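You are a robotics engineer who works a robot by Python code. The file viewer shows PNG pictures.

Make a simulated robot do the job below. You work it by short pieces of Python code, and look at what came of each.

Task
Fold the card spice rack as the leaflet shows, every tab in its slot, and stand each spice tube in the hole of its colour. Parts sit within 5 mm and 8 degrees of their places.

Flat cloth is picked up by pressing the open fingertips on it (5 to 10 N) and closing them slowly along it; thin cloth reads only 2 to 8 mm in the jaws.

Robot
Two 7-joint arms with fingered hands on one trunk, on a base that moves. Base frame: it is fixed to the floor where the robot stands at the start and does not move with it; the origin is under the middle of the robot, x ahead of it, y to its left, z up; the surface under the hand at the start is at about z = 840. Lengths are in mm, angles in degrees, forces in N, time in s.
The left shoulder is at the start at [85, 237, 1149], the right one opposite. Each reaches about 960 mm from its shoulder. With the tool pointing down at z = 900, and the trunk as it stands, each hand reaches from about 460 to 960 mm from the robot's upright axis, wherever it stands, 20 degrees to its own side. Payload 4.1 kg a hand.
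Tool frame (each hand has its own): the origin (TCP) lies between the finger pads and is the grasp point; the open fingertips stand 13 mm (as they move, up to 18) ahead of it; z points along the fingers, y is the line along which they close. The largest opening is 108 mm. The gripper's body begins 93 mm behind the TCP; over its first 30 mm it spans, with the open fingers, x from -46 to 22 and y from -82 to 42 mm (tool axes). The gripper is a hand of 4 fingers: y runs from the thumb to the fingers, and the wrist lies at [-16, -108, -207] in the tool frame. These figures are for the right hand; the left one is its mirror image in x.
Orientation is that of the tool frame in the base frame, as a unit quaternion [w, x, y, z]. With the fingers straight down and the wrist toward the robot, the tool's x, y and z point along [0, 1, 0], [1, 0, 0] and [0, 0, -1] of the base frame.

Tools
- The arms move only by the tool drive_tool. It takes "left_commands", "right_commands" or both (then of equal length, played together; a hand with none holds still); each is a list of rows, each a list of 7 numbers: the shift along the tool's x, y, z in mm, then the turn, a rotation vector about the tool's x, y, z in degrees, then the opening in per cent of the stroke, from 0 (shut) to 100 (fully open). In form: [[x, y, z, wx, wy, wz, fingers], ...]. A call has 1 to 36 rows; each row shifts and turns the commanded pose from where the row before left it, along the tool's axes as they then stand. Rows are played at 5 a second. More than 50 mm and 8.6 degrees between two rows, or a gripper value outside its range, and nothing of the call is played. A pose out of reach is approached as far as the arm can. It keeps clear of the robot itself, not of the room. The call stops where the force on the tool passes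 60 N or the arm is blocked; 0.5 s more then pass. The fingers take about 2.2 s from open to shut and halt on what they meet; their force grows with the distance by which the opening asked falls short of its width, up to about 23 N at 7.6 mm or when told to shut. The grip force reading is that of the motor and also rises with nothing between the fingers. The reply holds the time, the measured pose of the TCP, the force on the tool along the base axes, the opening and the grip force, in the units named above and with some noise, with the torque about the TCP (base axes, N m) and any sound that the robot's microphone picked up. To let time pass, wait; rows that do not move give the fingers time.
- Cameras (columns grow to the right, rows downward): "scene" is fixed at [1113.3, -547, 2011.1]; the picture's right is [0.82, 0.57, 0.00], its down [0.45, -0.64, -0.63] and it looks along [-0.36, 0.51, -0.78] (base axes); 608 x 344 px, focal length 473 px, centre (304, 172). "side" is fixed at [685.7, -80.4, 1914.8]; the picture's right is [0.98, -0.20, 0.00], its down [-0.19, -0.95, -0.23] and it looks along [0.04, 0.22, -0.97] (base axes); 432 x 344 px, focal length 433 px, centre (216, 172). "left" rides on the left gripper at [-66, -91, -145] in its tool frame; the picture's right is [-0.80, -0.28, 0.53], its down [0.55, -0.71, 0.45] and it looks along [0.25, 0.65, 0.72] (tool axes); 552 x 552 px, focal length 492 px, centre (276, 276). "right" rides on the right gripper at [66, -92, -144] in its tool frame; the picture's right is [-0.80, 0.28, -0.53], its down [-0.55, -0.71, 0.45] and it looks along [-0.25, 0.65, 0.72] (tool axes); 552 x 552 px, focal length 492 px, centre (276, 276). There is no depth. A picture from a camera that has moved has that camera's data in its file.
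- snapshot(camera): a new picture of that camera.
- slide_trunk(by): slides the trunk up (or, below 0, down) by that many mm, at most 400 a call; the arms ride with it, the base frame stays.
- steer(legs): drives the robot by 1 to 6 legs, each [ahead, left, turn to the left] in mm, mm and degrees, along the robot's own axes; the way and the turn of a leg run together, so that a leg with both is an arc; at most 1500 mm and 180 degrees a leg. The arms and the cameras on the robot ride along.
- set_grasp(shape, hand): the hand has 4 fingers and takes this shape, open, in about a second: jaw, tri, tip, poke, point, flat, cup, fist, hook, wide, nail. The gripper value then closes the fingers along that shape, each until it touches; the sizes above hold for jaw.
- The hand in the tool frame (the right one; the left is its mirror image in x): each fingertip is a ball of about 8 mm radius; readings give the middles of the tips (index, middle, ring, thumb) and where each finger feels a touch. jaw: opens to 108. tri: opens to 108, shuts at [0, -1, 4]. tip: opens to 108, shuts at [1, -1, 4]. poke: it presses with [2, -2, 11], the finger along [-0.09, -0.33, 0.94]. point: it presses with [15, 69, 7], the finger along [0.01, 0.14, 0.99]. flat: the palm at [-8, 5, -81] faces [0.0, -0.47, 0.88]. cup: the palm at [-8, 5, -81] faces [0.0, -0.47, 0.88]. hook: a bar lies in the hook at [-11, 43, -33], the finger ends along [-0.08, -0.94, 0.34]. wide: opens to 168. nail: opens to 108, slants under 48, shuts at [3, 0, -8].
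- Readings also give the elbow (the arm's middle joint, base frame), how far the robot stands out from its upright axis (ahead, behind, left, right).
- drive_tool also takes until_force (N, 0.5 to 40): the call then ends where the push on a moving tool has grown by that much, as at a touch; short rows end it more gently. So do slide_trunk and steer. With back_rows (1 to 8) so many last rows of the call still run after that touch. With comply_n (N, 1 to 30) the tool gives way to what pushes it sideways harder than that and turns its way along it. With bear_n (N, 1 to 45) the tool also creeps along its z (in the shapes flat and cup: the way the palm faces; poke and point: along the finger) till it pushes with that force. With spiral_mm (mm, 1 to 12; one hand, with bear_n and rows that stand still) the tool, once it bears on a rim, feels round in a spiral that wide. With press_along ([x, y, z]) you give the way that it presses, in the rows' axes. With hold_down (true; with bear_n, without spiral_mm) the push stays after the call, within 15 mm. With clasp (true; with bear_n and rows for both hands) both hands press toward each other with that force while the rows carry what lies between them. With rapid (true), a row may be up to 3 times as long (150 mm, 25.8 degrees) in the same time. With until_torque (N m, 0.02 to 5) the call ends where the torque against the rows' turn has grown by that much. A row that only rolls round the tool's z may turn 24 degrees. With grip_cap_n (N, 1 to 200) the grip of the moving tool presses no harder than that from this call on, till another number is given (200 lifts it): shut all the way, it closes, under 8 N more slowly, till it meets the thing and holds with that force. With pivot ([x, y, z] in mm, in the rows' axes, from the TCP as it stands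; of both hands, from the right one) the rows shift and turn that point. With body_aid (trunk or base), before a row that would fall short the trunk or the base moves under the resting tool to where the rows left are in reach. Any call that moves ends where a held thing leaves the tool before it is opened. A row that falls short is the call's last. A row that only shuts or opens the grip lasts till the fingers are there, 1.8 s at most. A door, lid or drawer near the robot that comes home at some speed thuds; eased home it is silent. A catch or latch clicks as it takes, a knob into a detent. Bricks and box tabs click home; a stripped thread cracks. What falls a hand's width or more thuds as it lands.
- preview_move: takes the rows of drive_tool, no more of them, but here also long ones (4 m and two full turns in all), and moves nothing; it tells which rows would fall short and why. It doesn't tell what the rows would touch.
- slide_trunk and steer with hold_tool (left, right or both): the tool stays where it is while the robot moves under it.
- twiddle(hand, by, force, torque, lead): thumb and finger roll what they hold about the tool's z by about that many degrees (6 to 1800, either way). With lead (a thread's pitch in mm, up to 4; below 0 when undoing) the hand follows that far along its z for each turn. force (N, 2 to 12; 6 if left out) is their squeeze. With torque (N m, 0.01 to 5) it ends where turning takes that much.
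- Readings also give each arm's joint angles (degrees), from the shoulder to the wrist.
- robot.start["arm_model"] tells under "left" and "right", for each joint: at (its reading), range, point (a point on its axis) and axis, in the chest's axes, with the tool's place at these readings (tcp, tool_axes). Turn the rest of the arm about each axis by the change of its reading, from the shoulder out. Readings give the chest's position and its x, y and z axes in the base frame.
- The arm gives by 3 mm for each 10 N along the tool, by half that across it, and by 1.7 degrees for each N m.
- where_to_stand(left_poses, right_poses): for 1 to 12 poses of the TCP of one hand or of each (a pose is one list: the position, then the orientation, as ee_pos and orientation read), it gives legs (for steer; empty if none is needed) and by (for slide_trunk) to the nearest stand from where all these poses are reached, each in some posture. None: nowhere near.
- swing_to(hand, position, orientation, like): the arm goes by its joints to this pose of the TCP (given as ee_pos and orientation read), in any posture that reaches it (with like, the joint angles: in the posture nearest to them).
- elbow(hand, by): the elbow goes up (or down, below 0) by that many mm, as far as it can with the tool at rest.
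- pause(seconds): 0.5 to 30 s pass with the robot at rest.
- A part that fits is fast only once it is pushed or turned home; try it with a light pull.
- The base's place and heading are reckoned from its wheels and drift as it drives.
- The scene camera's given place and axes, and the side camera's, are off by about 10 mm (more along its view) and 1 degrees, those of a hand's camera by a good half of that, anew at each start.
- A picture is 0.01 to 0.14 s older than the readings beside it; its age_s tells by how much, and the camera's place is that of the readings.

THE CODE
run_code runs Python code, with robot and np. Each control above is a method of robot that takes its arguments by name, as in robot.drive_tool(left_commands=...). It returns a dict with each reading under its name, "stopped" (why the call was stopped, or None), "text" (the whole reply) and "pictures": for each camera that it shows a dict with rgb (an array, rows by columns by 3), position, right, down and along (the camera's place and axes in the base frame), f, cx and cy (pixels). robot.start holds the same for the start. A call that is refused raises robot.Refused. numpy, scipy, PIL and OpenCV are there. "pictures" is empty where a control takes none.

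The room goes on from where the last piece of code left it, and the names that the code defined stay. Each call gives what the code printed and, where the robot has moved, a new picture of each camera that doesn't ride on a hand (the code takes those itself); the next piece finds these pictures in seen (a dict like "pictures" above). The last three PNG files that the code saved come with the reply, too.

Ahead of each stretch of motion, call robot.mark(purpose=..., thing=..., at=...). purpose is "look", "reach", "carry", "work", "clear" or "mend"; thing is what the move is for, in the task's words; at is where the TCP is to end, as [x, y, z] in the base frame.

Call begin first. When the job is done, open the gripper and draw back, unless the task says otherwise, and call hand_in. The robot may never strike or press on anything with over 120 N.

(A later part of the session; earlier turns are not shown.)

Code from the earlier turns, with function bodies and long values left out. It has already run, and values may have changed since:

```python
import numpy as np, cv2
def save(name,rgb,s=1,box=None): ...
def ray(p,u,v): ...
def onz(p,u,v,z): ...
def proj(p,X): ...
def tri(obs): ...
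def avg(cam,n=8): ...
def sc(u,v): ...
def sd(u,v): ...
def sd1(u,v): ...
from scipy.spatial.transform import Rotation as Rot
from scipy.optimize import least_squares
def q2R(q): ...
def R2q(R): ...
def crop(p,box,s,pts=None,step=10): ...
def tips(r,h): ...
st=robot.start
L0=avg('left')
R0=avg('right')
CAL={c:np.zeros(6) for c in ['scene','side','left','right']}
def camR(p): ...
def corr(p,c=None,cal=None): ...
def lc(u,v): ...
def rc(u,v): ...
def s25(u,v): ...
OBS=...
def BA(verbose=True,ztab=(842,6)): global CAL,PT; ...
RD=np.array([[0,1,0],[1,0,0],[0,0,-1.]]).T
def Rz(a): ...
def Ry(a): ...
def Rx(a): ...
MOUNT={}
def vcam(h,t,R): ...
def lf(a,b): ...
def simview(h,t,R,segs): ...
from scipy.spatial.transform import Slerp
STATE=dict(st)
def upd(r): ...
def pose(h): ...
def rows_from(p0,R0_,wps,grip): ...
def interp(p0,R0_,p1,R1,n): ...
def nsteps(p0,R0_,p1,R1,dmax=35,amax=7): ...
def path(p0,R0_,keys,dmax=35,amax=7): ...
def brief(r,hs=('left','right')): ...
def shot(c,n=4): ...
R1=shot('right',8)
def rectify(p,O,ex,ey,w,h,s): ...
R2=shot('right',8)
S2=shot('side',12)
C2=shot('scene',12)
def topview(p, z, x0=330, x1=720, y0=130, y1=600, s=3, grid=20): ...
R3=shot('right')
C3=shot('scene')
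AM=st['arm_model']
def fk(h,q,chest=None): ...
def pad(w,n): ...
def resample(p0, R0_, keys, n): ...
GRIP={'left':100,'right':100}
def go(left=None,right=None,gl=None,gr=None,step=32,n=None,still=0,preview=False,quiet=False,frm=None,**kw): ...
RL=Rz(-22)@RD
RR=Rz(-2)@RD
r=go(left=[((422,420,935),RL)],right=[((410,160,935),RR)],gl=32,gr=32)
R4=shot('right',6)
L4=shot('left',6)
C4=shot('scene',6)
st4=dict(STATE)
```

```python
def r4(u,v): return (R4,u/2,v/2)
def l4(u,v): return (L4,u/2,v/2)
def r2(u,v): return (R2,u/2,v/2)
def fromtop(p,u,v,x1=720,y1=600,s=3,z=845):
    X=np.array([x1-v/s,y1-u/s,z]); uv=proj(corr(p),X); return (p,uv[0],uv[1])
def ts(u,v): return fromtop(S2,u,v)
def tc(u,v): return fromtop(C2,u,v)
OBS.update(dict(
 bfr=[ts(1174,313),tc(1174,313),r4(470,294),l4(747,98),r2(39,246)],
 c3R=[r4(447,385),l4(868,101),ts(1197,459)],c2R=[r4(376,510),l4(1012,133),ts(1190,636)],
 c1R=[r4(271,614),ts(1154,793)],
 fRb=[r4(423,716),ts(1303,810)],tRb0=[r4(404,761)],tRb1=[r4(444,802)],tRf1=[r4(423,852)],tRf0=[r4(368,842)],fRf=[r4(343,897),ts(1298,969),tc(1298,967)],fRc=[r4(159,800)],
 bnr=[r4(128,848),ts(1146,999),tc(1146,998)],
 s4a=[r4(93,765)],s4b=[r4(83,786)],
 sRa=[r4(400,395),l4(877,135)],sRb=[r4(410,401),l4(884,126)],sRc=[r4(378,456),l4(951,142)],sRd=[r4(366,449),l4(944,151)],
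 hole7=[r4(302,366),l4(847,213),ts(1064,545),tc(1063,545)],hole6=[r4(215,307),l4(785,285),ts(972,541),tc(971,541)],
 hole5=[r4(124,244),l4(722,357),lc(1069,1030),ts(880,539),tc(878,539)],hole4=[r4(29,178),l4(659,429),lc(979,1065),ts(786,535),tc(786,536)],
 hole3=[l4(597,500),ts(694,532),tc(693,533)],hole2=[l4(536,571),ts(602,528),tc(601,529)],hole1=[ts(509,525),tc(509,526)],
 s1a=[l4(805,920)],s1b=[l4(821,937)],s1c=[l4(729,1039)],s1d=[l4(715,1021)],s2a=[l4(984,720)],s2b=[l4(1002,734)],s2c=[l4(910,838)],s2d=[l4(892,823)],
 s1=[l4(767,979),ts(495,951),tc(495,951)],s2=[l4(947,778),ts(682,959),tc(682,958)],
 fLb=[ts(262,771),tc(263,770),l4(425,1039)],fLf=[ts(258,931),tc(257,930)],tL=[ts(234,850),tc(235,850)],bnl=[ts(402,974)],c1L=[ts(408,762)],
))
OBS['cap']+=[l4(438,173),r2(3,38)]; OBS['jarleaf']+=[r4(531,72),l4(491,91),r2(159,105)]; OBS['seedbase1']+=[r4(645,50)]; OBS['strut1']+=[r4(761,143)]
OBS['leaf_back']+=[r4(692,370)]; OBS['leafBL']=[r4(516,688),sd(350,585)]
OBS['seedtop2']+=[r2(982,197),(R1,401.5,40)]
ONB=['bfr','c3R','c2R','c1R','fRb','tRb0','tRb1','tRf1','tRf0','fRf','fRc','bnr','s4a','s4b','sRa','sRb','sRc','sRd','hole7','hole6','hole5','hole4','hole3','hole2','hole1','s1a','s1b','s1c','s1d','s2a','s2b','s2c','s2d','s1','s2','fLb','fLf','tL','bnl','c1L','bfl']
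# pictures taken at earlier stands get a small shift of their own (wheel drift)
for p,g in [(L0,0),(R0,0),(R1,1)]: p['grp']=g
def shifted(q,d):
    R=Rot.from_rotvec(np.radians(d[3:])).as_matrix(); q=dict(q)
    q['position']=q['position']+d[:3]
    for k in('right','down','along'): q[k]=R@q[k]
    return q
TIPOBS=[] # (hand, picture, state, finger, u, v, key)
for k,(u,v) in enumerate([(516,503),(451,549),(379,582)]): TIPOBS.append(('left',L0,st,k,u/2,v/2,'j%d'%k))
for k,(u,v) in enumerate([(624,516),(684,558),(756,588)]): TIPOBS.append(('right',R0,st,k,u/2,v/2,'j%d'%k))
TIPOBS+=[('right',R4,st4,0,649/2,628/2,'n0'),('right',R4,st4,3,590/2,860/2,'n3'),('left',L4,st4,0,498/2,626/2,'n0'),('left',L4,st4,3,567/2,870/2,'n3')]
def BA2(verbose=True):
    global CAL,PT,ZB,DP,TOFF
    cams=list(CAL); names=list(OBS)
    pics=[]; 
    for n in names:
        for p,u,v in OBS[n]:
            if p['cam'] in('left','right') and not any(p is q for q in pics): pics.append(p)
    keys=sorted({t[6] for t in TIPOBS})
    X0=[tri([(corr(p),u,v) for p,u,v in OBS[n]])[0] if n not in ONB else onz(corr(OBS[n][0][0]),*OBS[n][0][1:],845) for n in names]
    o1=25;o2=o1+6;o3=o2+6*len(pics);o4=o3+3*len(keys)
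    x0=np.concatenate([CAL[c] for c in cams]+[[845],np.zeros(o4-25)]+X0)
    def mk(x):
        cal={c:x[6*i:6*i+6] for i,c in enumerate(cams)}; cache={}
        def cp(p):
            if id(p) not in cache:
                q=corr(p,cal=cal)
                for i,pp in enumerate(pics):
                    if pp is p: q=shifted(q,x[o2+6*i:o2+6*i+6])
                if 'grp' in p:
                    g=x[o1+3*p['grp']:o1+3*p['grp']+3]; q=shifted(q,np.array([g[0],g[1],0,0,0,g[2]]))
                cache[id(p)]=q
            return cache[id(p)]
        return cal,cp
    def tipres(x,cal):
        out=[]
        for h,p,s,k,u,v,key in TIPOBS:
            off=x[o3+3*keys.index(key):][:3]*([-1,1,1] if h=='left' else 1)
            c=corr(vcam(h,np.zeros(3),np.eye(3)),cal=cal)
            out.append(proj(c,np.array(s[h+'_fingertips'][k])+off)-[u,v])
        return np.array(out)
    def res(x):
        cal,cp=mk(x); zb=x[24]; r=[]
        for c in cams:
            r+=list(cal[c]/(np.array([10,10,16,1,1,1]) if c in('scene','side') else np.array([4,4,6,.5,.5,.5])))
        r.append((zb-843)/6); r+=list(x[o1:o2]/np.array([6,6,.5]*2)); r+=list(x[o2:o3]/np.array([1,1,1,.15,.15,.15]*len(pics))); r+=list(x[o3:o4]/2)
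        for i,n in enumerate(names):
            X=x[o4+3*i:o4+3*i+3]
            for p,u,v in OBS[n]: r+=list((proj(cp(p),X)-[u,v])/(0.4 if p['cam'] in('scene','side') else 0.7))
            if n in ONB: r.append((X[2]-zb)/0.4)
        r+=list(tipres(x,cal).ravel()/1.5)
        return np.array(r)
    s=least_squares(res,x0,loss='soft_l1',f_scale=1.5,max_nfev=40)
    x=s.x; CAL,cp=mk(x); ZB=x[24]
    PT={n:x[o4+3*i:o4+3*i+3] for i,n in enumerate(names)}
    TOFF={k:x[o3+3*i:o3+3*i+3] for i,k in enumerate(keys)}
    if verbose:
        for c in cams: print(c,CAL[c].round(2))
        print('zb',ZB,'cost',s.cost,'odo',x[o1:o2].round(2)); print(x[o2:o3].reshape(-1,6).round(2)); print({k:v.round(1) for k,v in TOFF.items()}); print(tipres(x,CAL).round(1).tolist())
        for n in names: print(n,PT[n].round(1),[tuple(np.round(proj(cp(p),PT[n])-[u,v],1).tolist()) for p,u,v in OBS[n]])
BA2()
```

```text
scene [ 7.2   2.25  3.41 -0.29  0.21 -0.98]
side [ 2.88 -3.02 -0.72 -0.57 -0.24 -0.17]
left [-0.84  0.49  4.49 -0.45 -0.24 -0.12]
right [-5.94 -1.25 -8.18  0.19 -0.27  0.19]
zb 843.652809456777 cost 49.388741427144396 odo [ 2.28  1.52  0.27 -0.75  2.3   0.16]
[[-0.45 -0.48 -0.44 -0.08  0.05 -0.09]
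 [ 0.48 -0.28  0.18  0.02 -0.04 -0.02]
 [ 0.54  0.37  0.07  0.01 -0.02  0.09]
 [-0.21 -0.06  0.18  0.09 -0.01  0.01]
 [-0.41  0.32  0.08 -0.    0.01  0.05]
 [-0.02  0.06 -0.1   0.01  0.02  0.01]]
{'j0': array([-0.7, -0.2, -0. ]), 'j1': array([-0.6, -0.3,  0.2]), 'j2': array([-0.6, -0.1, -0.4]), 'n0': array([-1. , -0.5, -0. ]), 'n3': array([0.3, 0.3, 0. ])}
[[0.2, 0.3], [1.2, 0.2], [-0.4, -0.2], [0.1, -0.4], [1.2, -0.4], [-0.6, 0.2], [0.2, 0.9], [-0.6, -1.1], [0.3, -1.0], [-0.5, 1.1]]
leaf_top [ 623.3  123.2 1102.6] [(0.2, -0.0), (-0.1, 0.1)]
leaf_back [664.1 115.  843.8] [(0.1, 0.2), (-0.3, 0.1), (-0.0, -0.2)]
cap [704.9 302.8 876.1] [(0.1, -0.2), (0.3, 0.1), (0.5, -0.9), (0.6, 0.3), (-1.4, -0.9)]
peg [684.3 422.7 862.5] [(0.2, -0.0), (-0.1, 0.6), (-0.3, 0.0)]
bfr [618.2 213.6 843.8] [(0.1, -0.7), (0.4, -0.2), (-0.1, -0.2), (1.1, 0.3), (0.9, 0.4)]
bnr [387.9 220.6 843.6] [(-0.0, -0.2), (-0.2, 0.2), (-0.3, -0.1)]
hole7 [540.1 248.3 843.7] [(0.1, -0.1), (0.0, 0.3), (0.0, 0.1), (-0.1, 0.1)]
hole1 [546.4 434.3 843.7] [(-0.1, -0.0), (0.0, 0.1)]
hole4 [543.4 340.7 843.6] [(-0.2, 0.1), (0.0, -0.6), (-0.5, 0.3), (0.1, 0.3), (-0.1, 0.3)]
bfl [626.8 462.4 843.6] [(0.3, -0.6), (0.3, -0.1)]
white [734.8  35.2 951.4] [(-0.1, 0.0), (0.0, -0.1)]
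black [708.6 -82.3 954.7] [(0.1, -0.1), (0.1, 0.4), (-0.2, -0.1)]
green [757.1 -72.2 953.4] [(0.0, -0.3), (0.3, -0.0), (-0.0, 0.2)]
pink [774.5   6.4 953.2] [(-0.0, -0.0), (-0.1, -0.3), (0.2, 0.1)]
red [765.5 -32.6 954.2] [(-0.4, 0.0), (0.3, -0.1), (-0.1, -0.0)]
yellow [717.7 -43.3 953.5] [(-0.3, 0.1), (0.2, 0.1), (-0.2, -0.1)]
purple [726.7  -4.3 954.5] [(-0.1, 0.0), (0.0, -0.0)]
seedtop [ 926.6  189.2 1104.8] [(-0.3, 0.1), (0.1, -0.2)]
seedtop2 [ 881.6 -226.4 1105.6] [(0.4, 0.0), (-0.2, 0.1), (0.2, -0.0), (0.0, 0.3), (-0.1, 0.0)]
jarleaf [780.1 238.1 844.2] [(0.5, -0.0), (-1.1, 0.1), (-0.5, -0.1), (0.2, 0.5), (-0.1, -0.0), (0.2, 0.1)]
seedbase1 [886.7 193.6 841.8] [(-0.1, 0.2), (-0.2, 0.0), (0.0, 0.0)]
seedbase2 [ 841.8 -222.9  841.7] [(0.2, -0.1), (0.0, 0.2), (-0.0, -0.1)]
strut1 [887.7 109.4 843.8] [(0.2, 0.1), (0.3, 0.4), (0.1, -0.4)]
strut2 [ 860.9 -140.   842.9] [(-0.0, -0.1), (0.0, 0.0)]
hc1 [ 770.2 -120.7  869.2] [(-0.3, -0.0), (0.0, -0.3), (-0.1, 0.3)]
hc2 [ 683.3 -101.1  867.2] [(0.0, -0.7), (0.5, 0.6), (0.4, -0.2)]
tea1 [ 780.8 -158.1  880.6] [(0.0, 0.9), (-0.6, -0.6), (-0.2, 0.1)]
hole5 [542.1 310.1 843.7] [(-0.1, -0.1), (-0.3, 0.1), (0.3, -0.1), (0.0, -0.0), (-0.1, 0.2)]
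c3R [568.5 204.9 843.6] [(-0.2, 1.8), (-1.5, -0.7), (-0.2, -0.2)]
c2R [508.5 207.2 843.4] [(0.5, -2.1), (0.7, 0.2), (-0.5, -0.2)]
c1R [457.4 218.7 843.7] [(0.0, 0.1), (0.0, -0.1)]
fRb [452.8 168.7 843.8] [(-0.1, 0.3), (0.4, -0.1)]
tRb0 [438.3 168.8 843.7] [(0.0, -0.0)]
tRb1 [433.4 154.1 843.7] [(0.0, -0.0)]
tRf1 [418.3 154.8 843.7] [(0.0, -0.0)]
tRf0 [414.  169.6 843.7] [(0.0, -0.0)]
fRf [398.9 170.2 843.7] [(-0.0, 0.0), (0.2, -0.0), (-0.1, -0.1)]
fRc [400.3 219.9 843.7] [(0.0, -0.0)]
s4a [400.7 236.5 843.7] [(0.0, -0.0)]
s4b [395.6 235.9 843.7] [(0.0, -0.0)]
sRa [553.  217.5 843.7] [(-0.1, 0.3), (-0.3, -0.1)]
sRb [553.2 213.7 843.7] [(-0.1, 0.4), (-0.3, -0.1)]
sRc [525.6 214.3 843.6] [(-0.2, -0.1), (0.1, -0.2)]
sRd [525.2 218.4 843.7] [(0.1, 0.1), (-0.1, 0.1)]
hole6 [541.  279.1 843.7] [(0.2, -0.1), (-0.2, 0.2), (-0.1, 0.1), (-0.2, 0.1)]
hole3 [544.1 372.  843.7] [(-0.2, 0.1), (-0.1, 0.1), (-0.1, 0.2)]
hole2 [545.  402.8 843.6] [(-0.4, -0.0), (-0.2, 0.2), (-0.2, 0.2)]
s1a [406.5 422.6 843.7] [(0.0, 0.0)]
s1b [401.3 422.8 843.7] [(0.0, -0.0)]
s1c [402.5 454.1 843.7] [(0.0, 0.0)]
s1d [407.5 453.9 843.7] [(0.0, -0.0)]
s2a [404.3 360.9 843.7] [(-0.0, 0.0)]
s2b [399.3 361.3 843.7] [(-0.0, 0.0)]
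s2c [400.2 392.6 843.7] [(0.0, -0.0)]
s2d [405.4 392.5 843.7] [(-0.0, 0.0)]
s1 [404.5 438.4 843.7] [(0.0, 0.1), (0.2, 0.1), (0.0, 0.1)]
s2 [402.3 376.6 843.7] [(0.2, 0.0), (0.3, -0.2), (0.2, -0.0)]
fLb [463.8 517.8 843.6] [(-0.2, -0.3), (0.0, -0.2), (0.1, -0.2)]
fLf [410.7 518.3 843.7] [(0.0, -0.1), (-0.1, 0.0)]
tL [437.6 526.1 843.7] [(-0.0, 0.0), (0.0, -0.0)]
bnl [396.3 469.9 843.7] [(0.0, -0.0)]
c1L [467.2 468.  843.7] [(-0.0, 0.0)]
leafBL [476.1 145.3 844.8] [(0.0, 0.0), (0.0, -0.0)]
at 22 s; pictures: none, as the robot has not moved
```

```python
robot.mark(purpose='reach',thing='right end flap of the card spice rack',at=[426,161,853])
r=go(left=[((435,410,853),RL)],right=[((425,161,880),RR),((426,161,853),RR)],step=22)
robot.mark(purpose='work',thing='floor of the card spice rack (hold down)',at=[435,410,842])
r=upd(robot.drive_tool(left_commands=[[0,0,0,0,0,0,32]]*8,bear_n=6,hold_down=True)); print(r['text'])
R5=shot('right',4);L5=shot('left',4)
crop(corr(R5),(150,200,450,500),4,list(tips(r,'right')[[0,3]])+[PT[k] for k in('tRb0','tRb1','tRf0','tRf1','fRb','fRf')],20).save('a.png')
crop(corr(L5),(0,0,552,552),2,list(tips(r,'left')[[0,3]])+[PT[k] for k in('s2a','s2b','s2c','s2d','hole5','hole7')],50).save('b.png')
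```

```text
t 22.9 stopped None
  left [432.0, 408.0, 852.3] [-0.001, 0.829, 0.559, 0.002] F [0.4, 0.1, 0.4] w 35.3 g 0.0 elb [189.0, 753.2, 950.5]
  right [426.7, 159.4, 853.8] [-0.002, 0.72, 0.694, 0.0] F [-0.2, -0.6, 0.8] w 34.8 g 0.0 elb [177.8, -158.2, 1056.3]
  err left [-3.  -2.  -0.7] [ 0.2 -0.1 -0. ] tips [-1.6, 25.2, -8.6] [1.4, -25.7, -9.2] j [45.6, 37.1, -52.2, 121.2, 31.8, -85.2, 53.3]
  err right [ 0.7 -1.6  0.8] [ 0.2  0.2 -0.1] tips [0.8, 25.3, -8.3] [-1.1, -25.9, -9.0] j [53.3, 56.4, -49.3, 113.6, -135.7, 81.9, -115.7]
time_s: 25.0
left_ee_pos: [432.1, 409.2, 843.6]
left_orientation: [0.002, 0.829, 0.559, 0.003]
left_ft_force: [-1.1, -0.1, 8.2]
left_mean force: [-0.05, -0.06, 3.1]
left_still pressing with: 6
left_wrist_torque: [-0.09, -0.05, 0.0]
left_width: 33.5
left_grip_force: 0.0
left_shape: nail
left_fingertips: [[-0.6, 24.2, -7.1], [8.9, -4.5, -51.1], [26.9, -8.0, -59.6], [1.4, -25.7, -9.2]]
left_touch: [[-5.5, 22.6, 0.7], -, -, [-3.9, -22.0, 1.6]]
left_joint angles: [44.6, 36.9, -52.7, 120.5, 30.5, -83.8, 53.1]
left_elbow: [186.1, 750.8, 940.3]
right_ee_pos: [424.9, 157.7, 853.5]
right_orientation: [-0.002, 0.72, 0.694, 0.0]
right_ft_force: [0.3, 0.0, -0.2]
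right_mean force: [0.02, 0.28, 0.0]
right_wrist_torque: [0.0, -0.01, 0.02]
right_width: 34.8
right_grip_force: 0.0
right_shape: nail
right_fingertips: [[0.8, 25.3, -8.3], [-10.0, -4.3, -51.3], [-27.4, -6.4, -59.9], [-1.1, -25.9, -9.0]]
right_joint angles: [53.2, 56.4, -49.4, 113.6, -135.7, 81.9, -115.7]
right_elbow: [177.8, -158.2, 1056.3]
left joints allow a turn about the tool's z of: [230.0, -50.0]
trunk travel left (down, up): [-651.0, 289.0]
robot x, y, heading: [-170.6, 340.5, 0.4]
stands out: [664.0, 289.0, 487.0, 578.0]
chest position: [-167.2, 339.3, 1143.5]
chest axes: [[1.0, 0.0027, -0.0031], [-0.0027, 1.0, 0.0006], [0.0031, -0.0005, 1.0]]
at 25 s; pictures: scene, side, a.png, b.png
```

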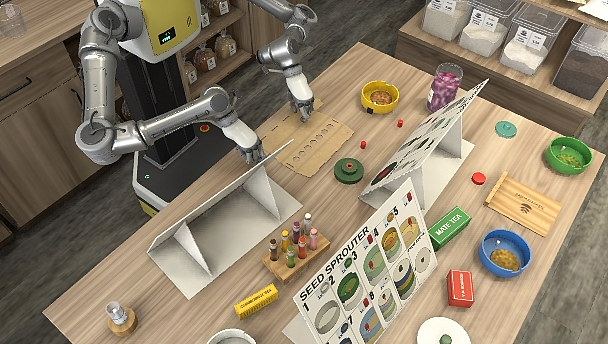

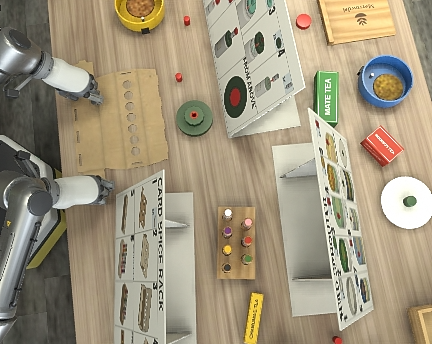

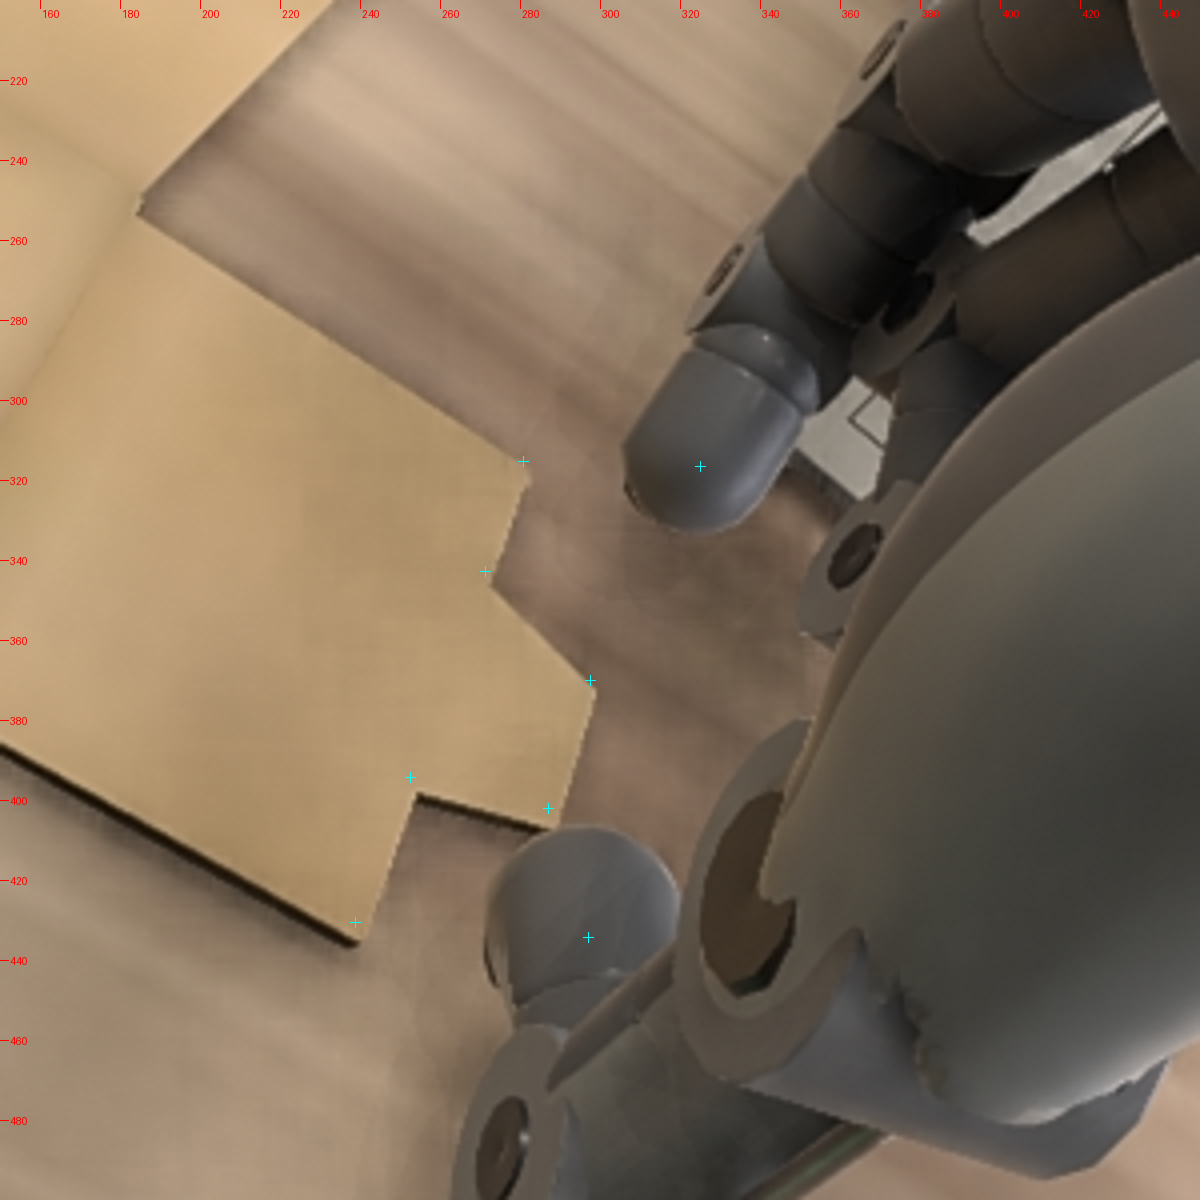

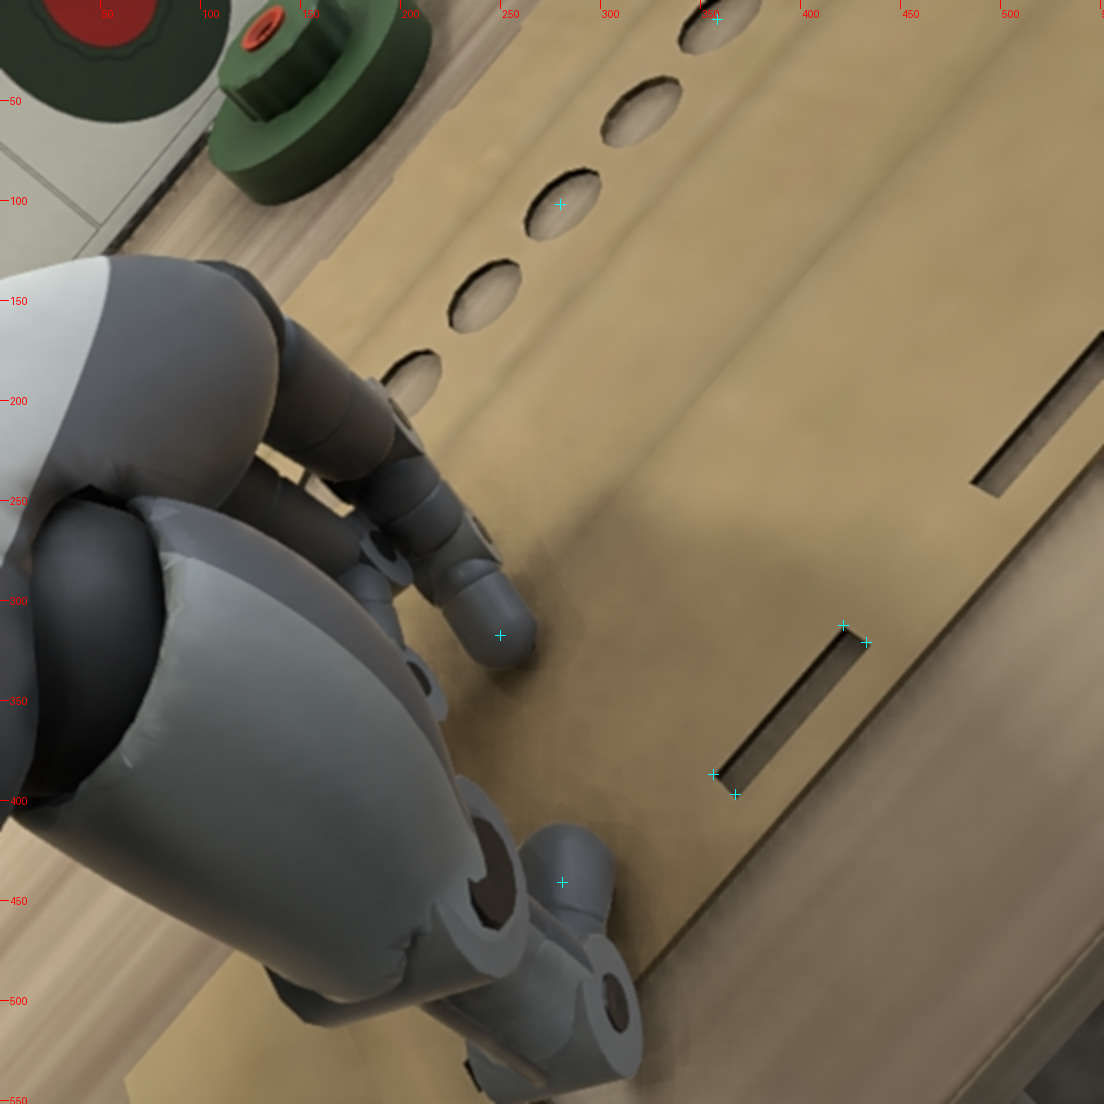

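```python
def refresh(n=3):
    rs=[robot.snapshot(camera='side') for i in range(n)]
    upd(rs[-1])
    for h in('left','right'):
        STATE[h+'_ee_pos']=np.mean([r[h+'_ee_pos'] for r in rs],0).round(2).tolist()
        STATE[h+'_orientation']=R2q(Rot.from_matrix([q2R(r[h+'_orientation']) for r in rs]).mean().as_matrix())
        STATE[h+'_ft_force']=np.mean([r[h+'_ft_force'] for r in rs],0).round(2).tolist()
def show(r,h):
    print(h,'stopped',r.get('stopped'),{k[len(h)+1:]:v for k,v in r.items() if k.startswith(h+'_') and 'joint' not in k and 'elbow' not in k and 'shape' not in k})
    for l in r['text'].split('\n'):
        if any(w in l.lower() for w in('sound','hear','click','thud','microph','short','blocked')): print('  !!',l)
refresh(); print(pose('right')[0])
robot.mark(purpose='reach',thing='right end flap of the card spice rack',at=[425,160,843])
r=go(right=[((424.7,160,847),RR)],n=1,quiet=True)
r=upd(robot.drive_tool(right_commands=[[0,0,0,0,0,0,32]]*5,bear_n=3)); show(r,'right')
r=upd(robot.drive_tool(right_commands=[[0,0,0,0,0,0,0]]*6,bear_n=3,grip_cap_n=5)); show(r,'right'); GRIP['right']=0
R6=shot('right',4)
crop(corr(R6),(150,200,450,500),4,list(tips(r,'right')[[0,3]])+[PT[k] for k in('tRb0','tRb1','tRf0','tRf1','fRb','fRf')],20).save('a.png')
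```

```text
Traceback (most recent call last):
  File "code17", line 13, in <module>
    refresh(); print(pose('right')[0])
    ~~~~~~~^^
  File "code17", line 6, in refresh
    STATE[h+'_ee_pos']=np.mean([r[h+'_ee_pos'] for r in rs],0).round(2).tolist()
                                ~^^^^^^^^^^^^^
KeyError: 'left_ee_pos'
at 25 s; pictures: none, as the robot has not moved
```

```python
print(robot.snapshot(camera='right').keys())
def tcp_from_cam(p,h):
    p=p.get('raw',p); o,M=MOUNT[h]; R=camR(p)@M.T
    return p['position']-R@o,R
def refresh(hs=('left','right'),n=3):
    for h in hs:
        t,R=tcp_from_cam(avg(h,n),h)
        STATE[h+'_ee_pos']=t.round(2).tolist(); STATE[h+'_orientation']=R2q(R)
def show(r,h):
    print(h,'stopped',r.get('stopped'),{k[len(h)+1:]:v for k,v in r.items() if k.startswith(h+'_') and 'joint' not in k and 'elbow' not in k and 'shape' not in k})
    for l in r['text'].split('\n'):
        if any(w in l.lower() for w in('sound','hear','click','thud','microph','short','blocked')): print('  !!',l)
refresh(); print(pose('right')[0],pose('left')[0])
assert np.linalg.norm(pose('right')[0]-[425,158,853.5])<4
robot.mark(purpose='reach',thing='right end flap of the card spice rack',at=[425,160,843])
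r=go(right=[((424.7,160,847),RR)],n=1,quiet=True)
r=upd(robot.drive_tool(right_commands=[[0,0,0,0,0,0,32]]*5,bear_n=3)); show(r,'right')
r=upd(robot.drive_tool(right_commands=[[0,0,0,0,0,0,0]]*6,bear_n=3,grip_cap_n=5)); show(r,'right'); GRIP['right']=0
R6=shot('right',4)
crop(corr(R6),(150,200,450,500),4,list(tips(r,'right')[[0,3]])+[PT[k] for k in('tRb0','tRb1','tRf0','tRf1','fRb','fRf')],20).save('a.png')
```

```text
dict_keys(['stopped', 'text', 'taken', 'pictures'])
[425.8  159.12 853.72] [432.58 408.   843.61]
right stopped None {'ee_pos': [423.8, 161.3, 840.5], 'orientation': [0.001, 0.719, 0.695, -0.001], 'ft_force': [0.8, 0.1, 0.0], 'mean force': [0.19, 0.13, -0.23], 'wrist_torque': [-0.01, -0.02, -0.02], 'width': 34.8, 'grip_force': 0.1, 'fingertips': [[0.8, 25.3, -8.3], [-10.0, -4.3, -51.3], [-27.4, -6.4, -59.9], [-1.1, -25.9, -9.0]], 'touch': [[4.2, 23.1, 0.8], None, None, None]}
right stopped None {'ee_pos': [423.9, 161.0, 840.6], 'orientation': [0.001, 0.719, 0.695, 0.0], 'ft_force': [1.1, -0.3, 1.0], 'mean force': [1.6, -0.83, 3.08], 'wrist_torque': [0.05, -0.07, -0.01], 'width': 13.9, 'grip_force': 4.9, 'fingertips': [[1.8, 15.5, -8.0], [-10.5, -3.2, -60.9], [-27.4, -5.9, -68.9], [0.9, -14.4, -9.8]], 'touch': [[3.8, 11.4, -0.9], None, None, [5.9, -11.1, -0.4]]}
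at 30 s; pictures: scene, side, a.png
```

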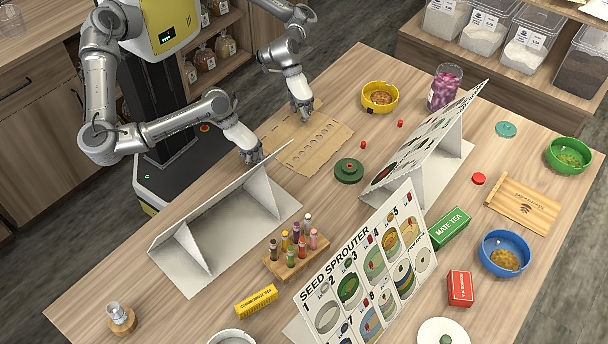

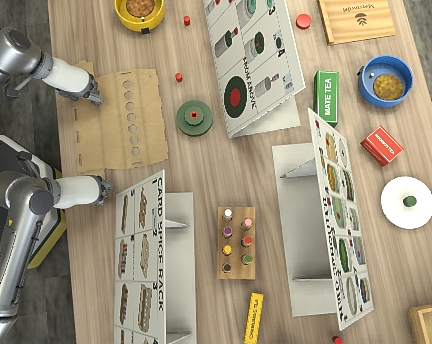

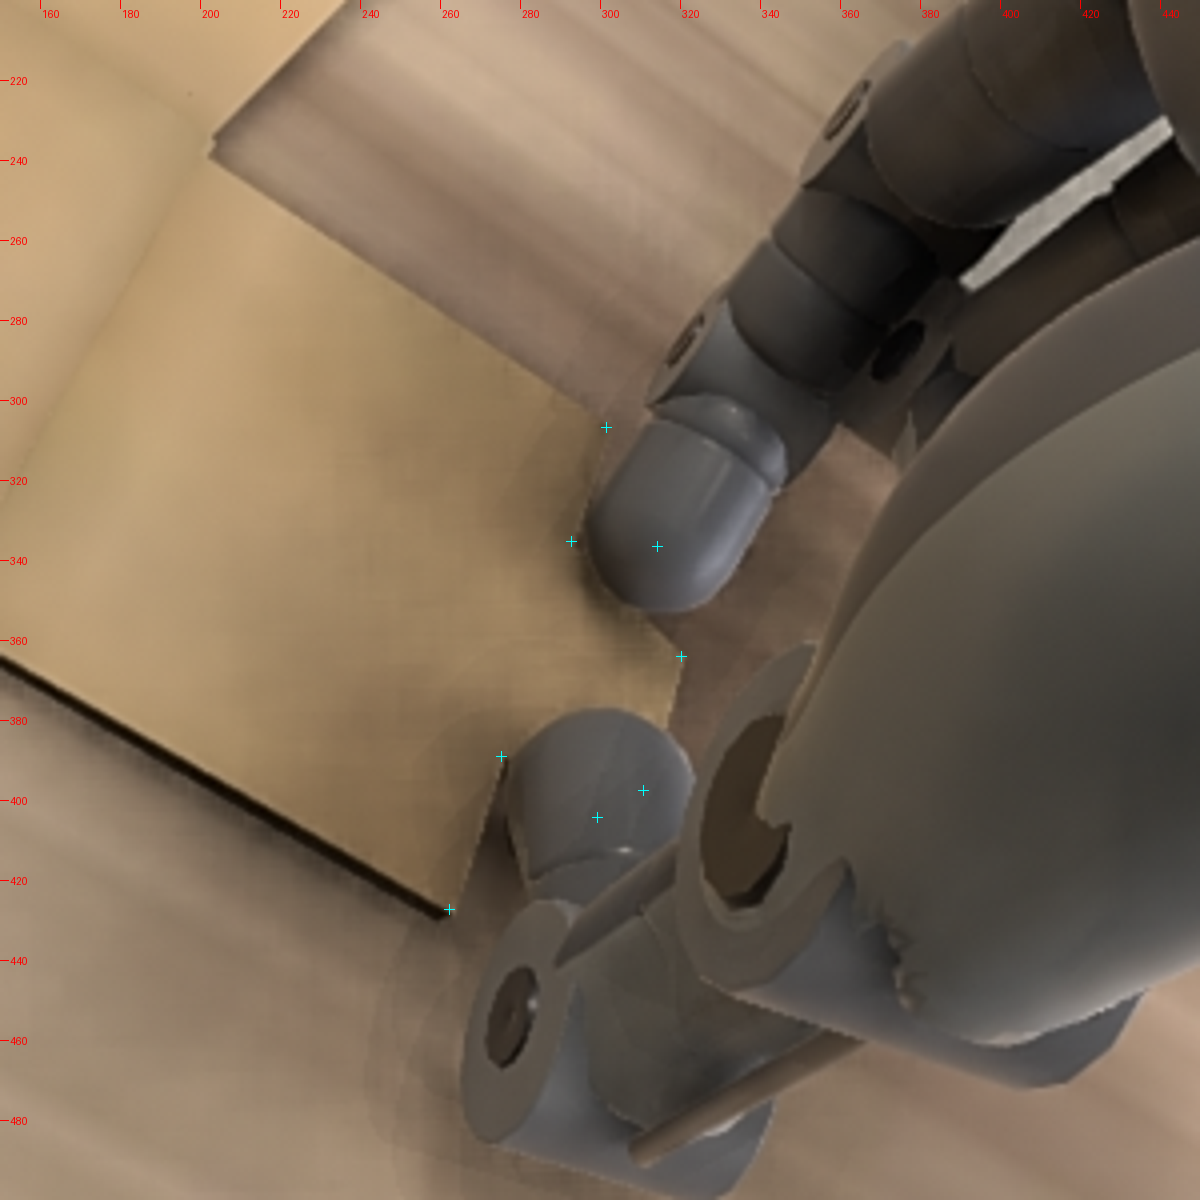

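```python
BL=dict(o=np.array([461.3,343.6,843.0]),a=-1.95)   # blank frame: middle of the floor/back-wall crease
def BR(): return Rz(BL['a'])
def B(u,v,w=0): return BL['o']+BR()@np.array([u,v,w],float)
def Binv(X): return BR().T@(np.asarray(X,float)-BL['o'])
def rotax(ax,deg): return Rot.from_rotvec(np.asarray(ax,float)*np.radians(deg)).as_matrix()
def arc(p0,R0_,cpt,hinge,ax,angs,hang):
    # the tool point cpt follows the arc about the hinge; the hand turns by hang
    c0=p0+R0_@cpt; out=[]
    for a,ha in zip(angs,hang):
        c=hinge+rotax(ax,a)@(c0-hinge); R=rotax(ax,ha)@R0_
        out.append((c-R@cpt,R))
    return out
def play(h,w,g=None,frm=None,**kw):
    p,R=frm or pose(h)
    g=GRIP[h] if g is None else g
    r=upd(robot.drive_tool(**{h+'_commands':rows_from(p,R,w,g)},**kw)); GRIP[h]=g[-1] if hasattr(g,'__len__') else g
    show(r,h); return r
refresh(['right']); pR0,RR0=pose('right'); print(pR0,Binv(pR0))
cptR=np.array([4.8,0,-0.6]); hingeR=B(-35,-124.5,-0.5); axR=-BR()[:,0]
angs=[3,7,12,18,24,30,30,30,30]; hang=[3,6,10,14,18,22,22,22,22]
wR=arc(pR0,RR0,cptR,hingeR,axR,angs,hang)
robot.mark(purpose='work',thing='right end flap of the card spice rack',at=wR[-1][0].round().tolist())
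r=play('right',wR,0); show(r,'left')
R7=shot('right',4);L7=shot('left',4)
save('a.png',R7['rgb'],2);save('b.png',L7['rgb'],2)
```

```text
[426.99 161.11 840.09] [ -28.08047996 -183.55179881   -2.91      ]
right stopped None {'ee_pos': [422.3, 168.3, 868.3], 'orientation': [0.134, 0.708, 0.68, -0.136], 'ft_force': [-0.1, -3.6, -0.1], 'mean force': [-0.29, -3.92, 0.37], 'wrist_torque': [-0.02, -0.02, 0.01], 'width': 12.7, 'grip_force': 4.6, 'fingertips': [[2.2, 14.7, -6.8], [-10.5, -3.2, -60.9], [-27.4, -5.9, -68.9], [0.9, -14.4, -9.8]], 'touch': [[6.3, 11.5, 0.9], None, None, [5.5, -11.6, 0.4]]}
left stopped None {'ee_pos': [431.8, 409.2, 844.3], 'orientation': [0.004, 0.829, 0.559, 0.004], 'ft_force': [-1.0, 2.6, 7.4], 'mean force': [-1.04, 2.32, 6.45], 'still pressing with': 6, 'wrist_torque': [-0.06, -0.13, 0.05], 'width': 35.0, 'grip_force': 0.0, 'fingertips': [[-1.1, 25.3, -8.0], [8.9, -4.5, -51.1], [26.9, -8.0, -59.6], [1.3, -25.9, -9.4]], 'touch': [[-3.9, 23.3, 0.8], None, None, None]}
at 32 s; pictures: scene, side, a.png, b.png
```

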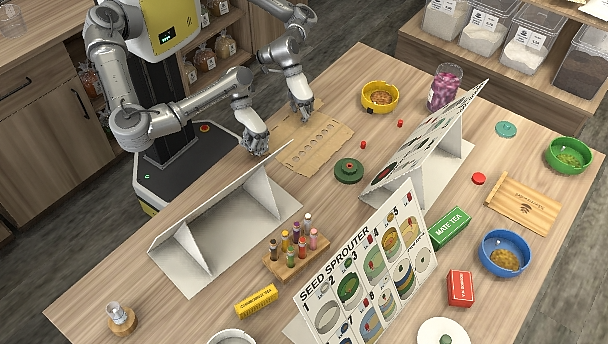

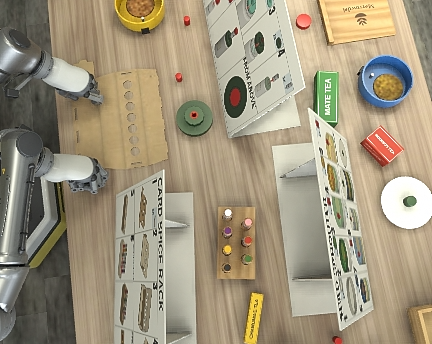

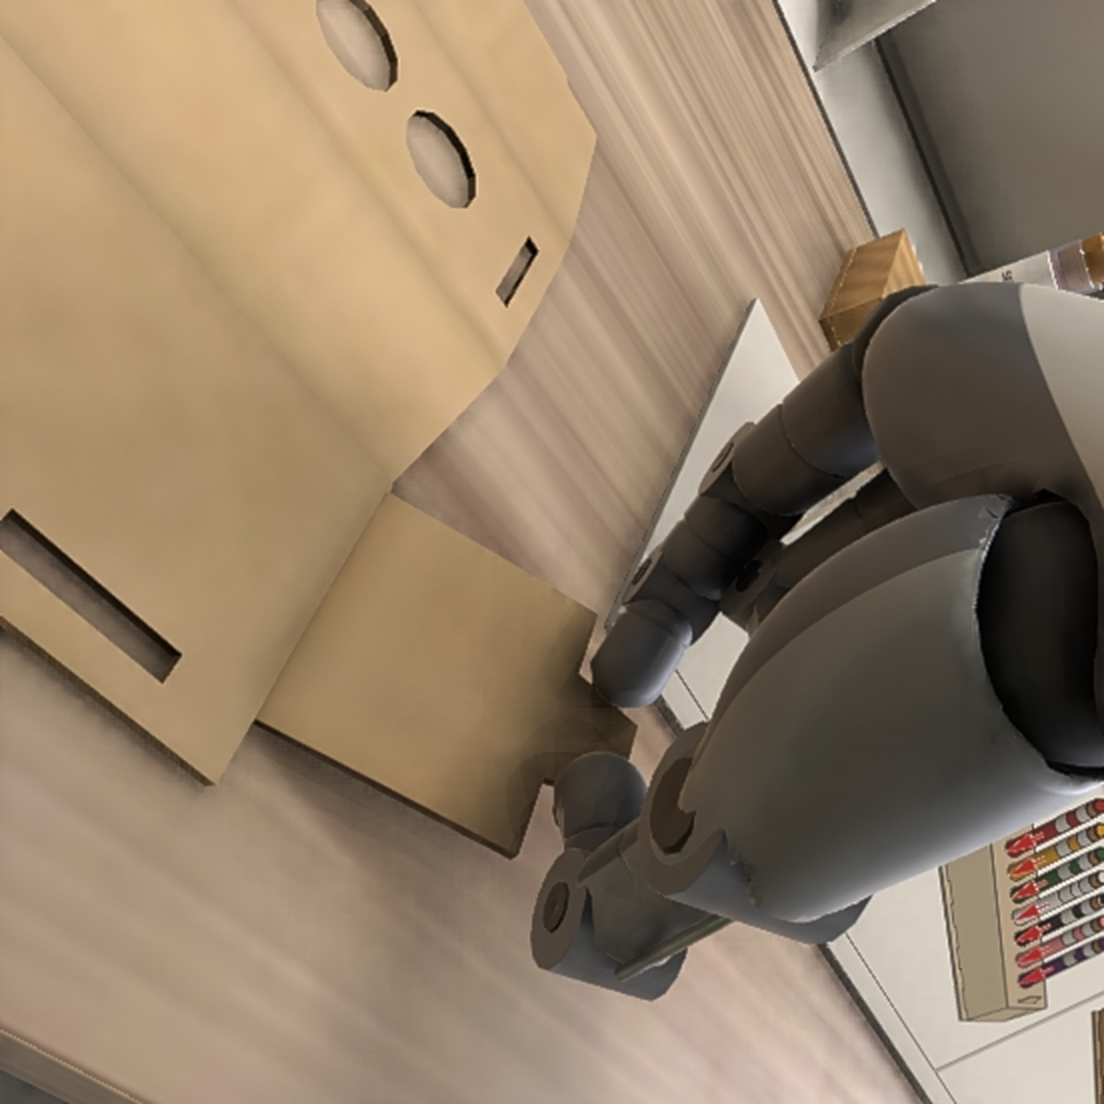

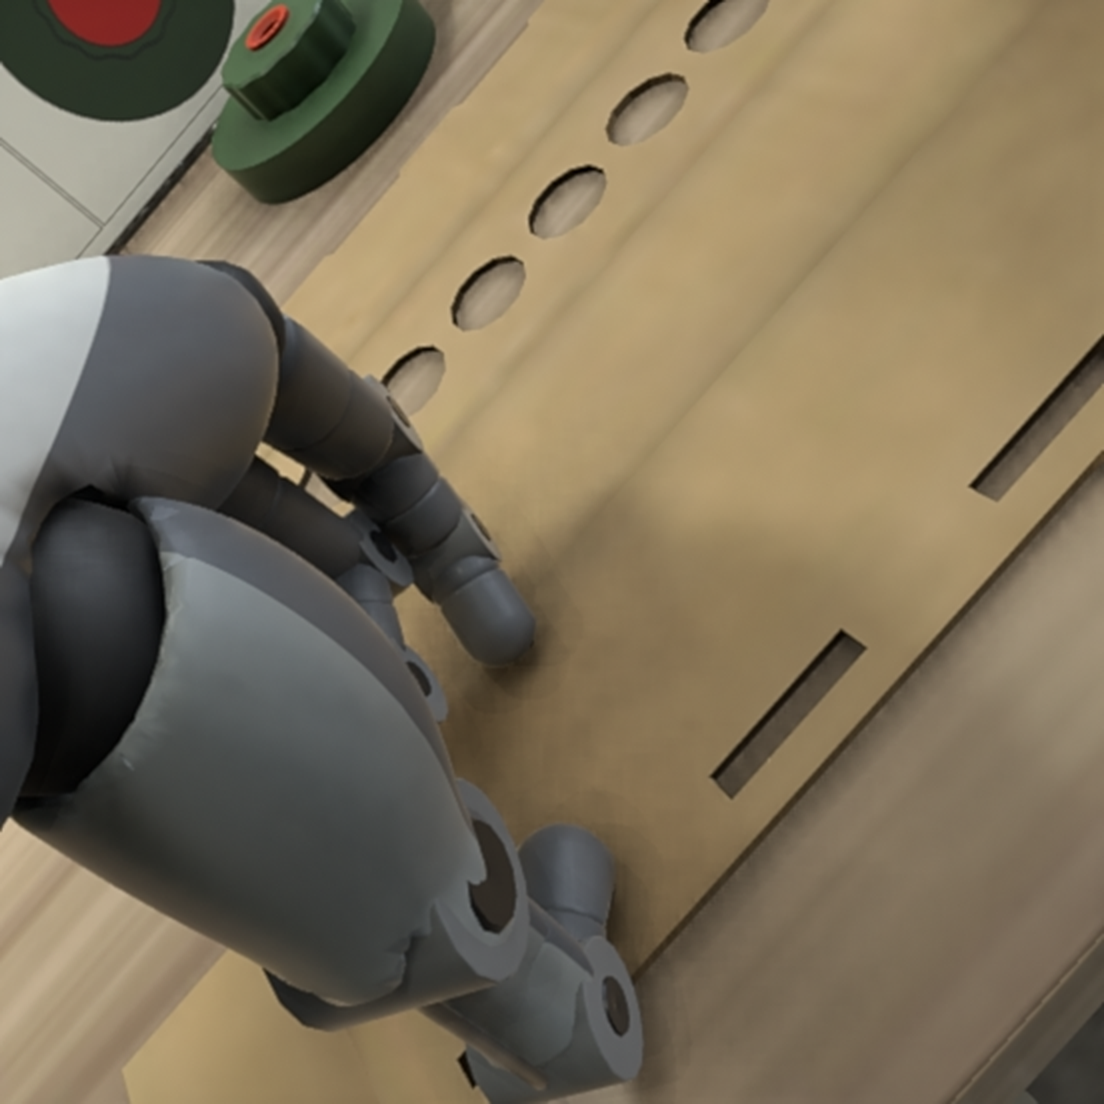

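```python
for k in ONB: print(k,Binv(PT[k]).round(1)[:2],end='; ')
print()
ps=[robot.snapshot(camera='right')['pictures']['right'] for i in range(10)]
print(np.array([tcp_from_cam(p,'right')[0] for p in ps]).round(1))
```

```text
bfr [ 161.2 -124.6]; c3R [ 111.9 -135. ]; c2R [  51.8 -134.8]; c1R [   0.3 -125. ]; fRb [  -2.5 -175.1]; tRb0 [ -17.  -175.4]; tRb1 [ -21.5 -190.4]; tRf1 [ -36.6 -190.2]; tRf0 [ -41.4 -175.5]; fRf [ -56.4 -175.4]; fRc [ -56.8 -125.7]; bnr [ -69.1 -125.4]; s4a [ -56.9 -109.1]; s4b [ -62.  -109.9]; sRa [  96.  -122.9]; sRb [  96.3 -126.7]; sRc [  68.6 -127. ]; sRd [  68.1 -123. ]; hole7 [ 82.  -92.6]; hole6 [ 81.9 -61.8]; hole5 [ 81.9 -30.7]; hole4 [82.1 -0.1]; hole3 [81.7 31.2]; hole2 [81.6 62. ]; hole1 [81.9 93.5]; s1a [-57.5  77. ]; s1b [-62.6  77.1]; s1c [-62.5 108.4]; s1d [-57.5 108.4]; s2a [-57.5  15.3]; s2b [-62.5  15.5]; s2c [-62.7  46.9]; s2d [-57.5  47. ]; s1 [-60.   92.8]; s2 [-60.1  31. ]; fLb [ -3.5 174.2]; fLf [-56.5 172.8]; tL [-29.8 181.6]; bnl [-69.3 124. ]; c1L [  1.7 124.5]; bfl [161.3 124.4]; 
[[424.9 167.9 868.4]
 [424.9 167.9 868.4]
 [424.9 167.9 868.4]
 [424.9 167.9 868.4]
 [424.9 167.9 868.4]
 [424.9 167.9 868.4]
 [424.9 167.9 868.4]
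 [424.9 167.9 868.4]
 [424.9 167.9 868.4]
 [424.9 167.9 868.4]]
at 32 s; pictures: none, as the robot has not moved
```

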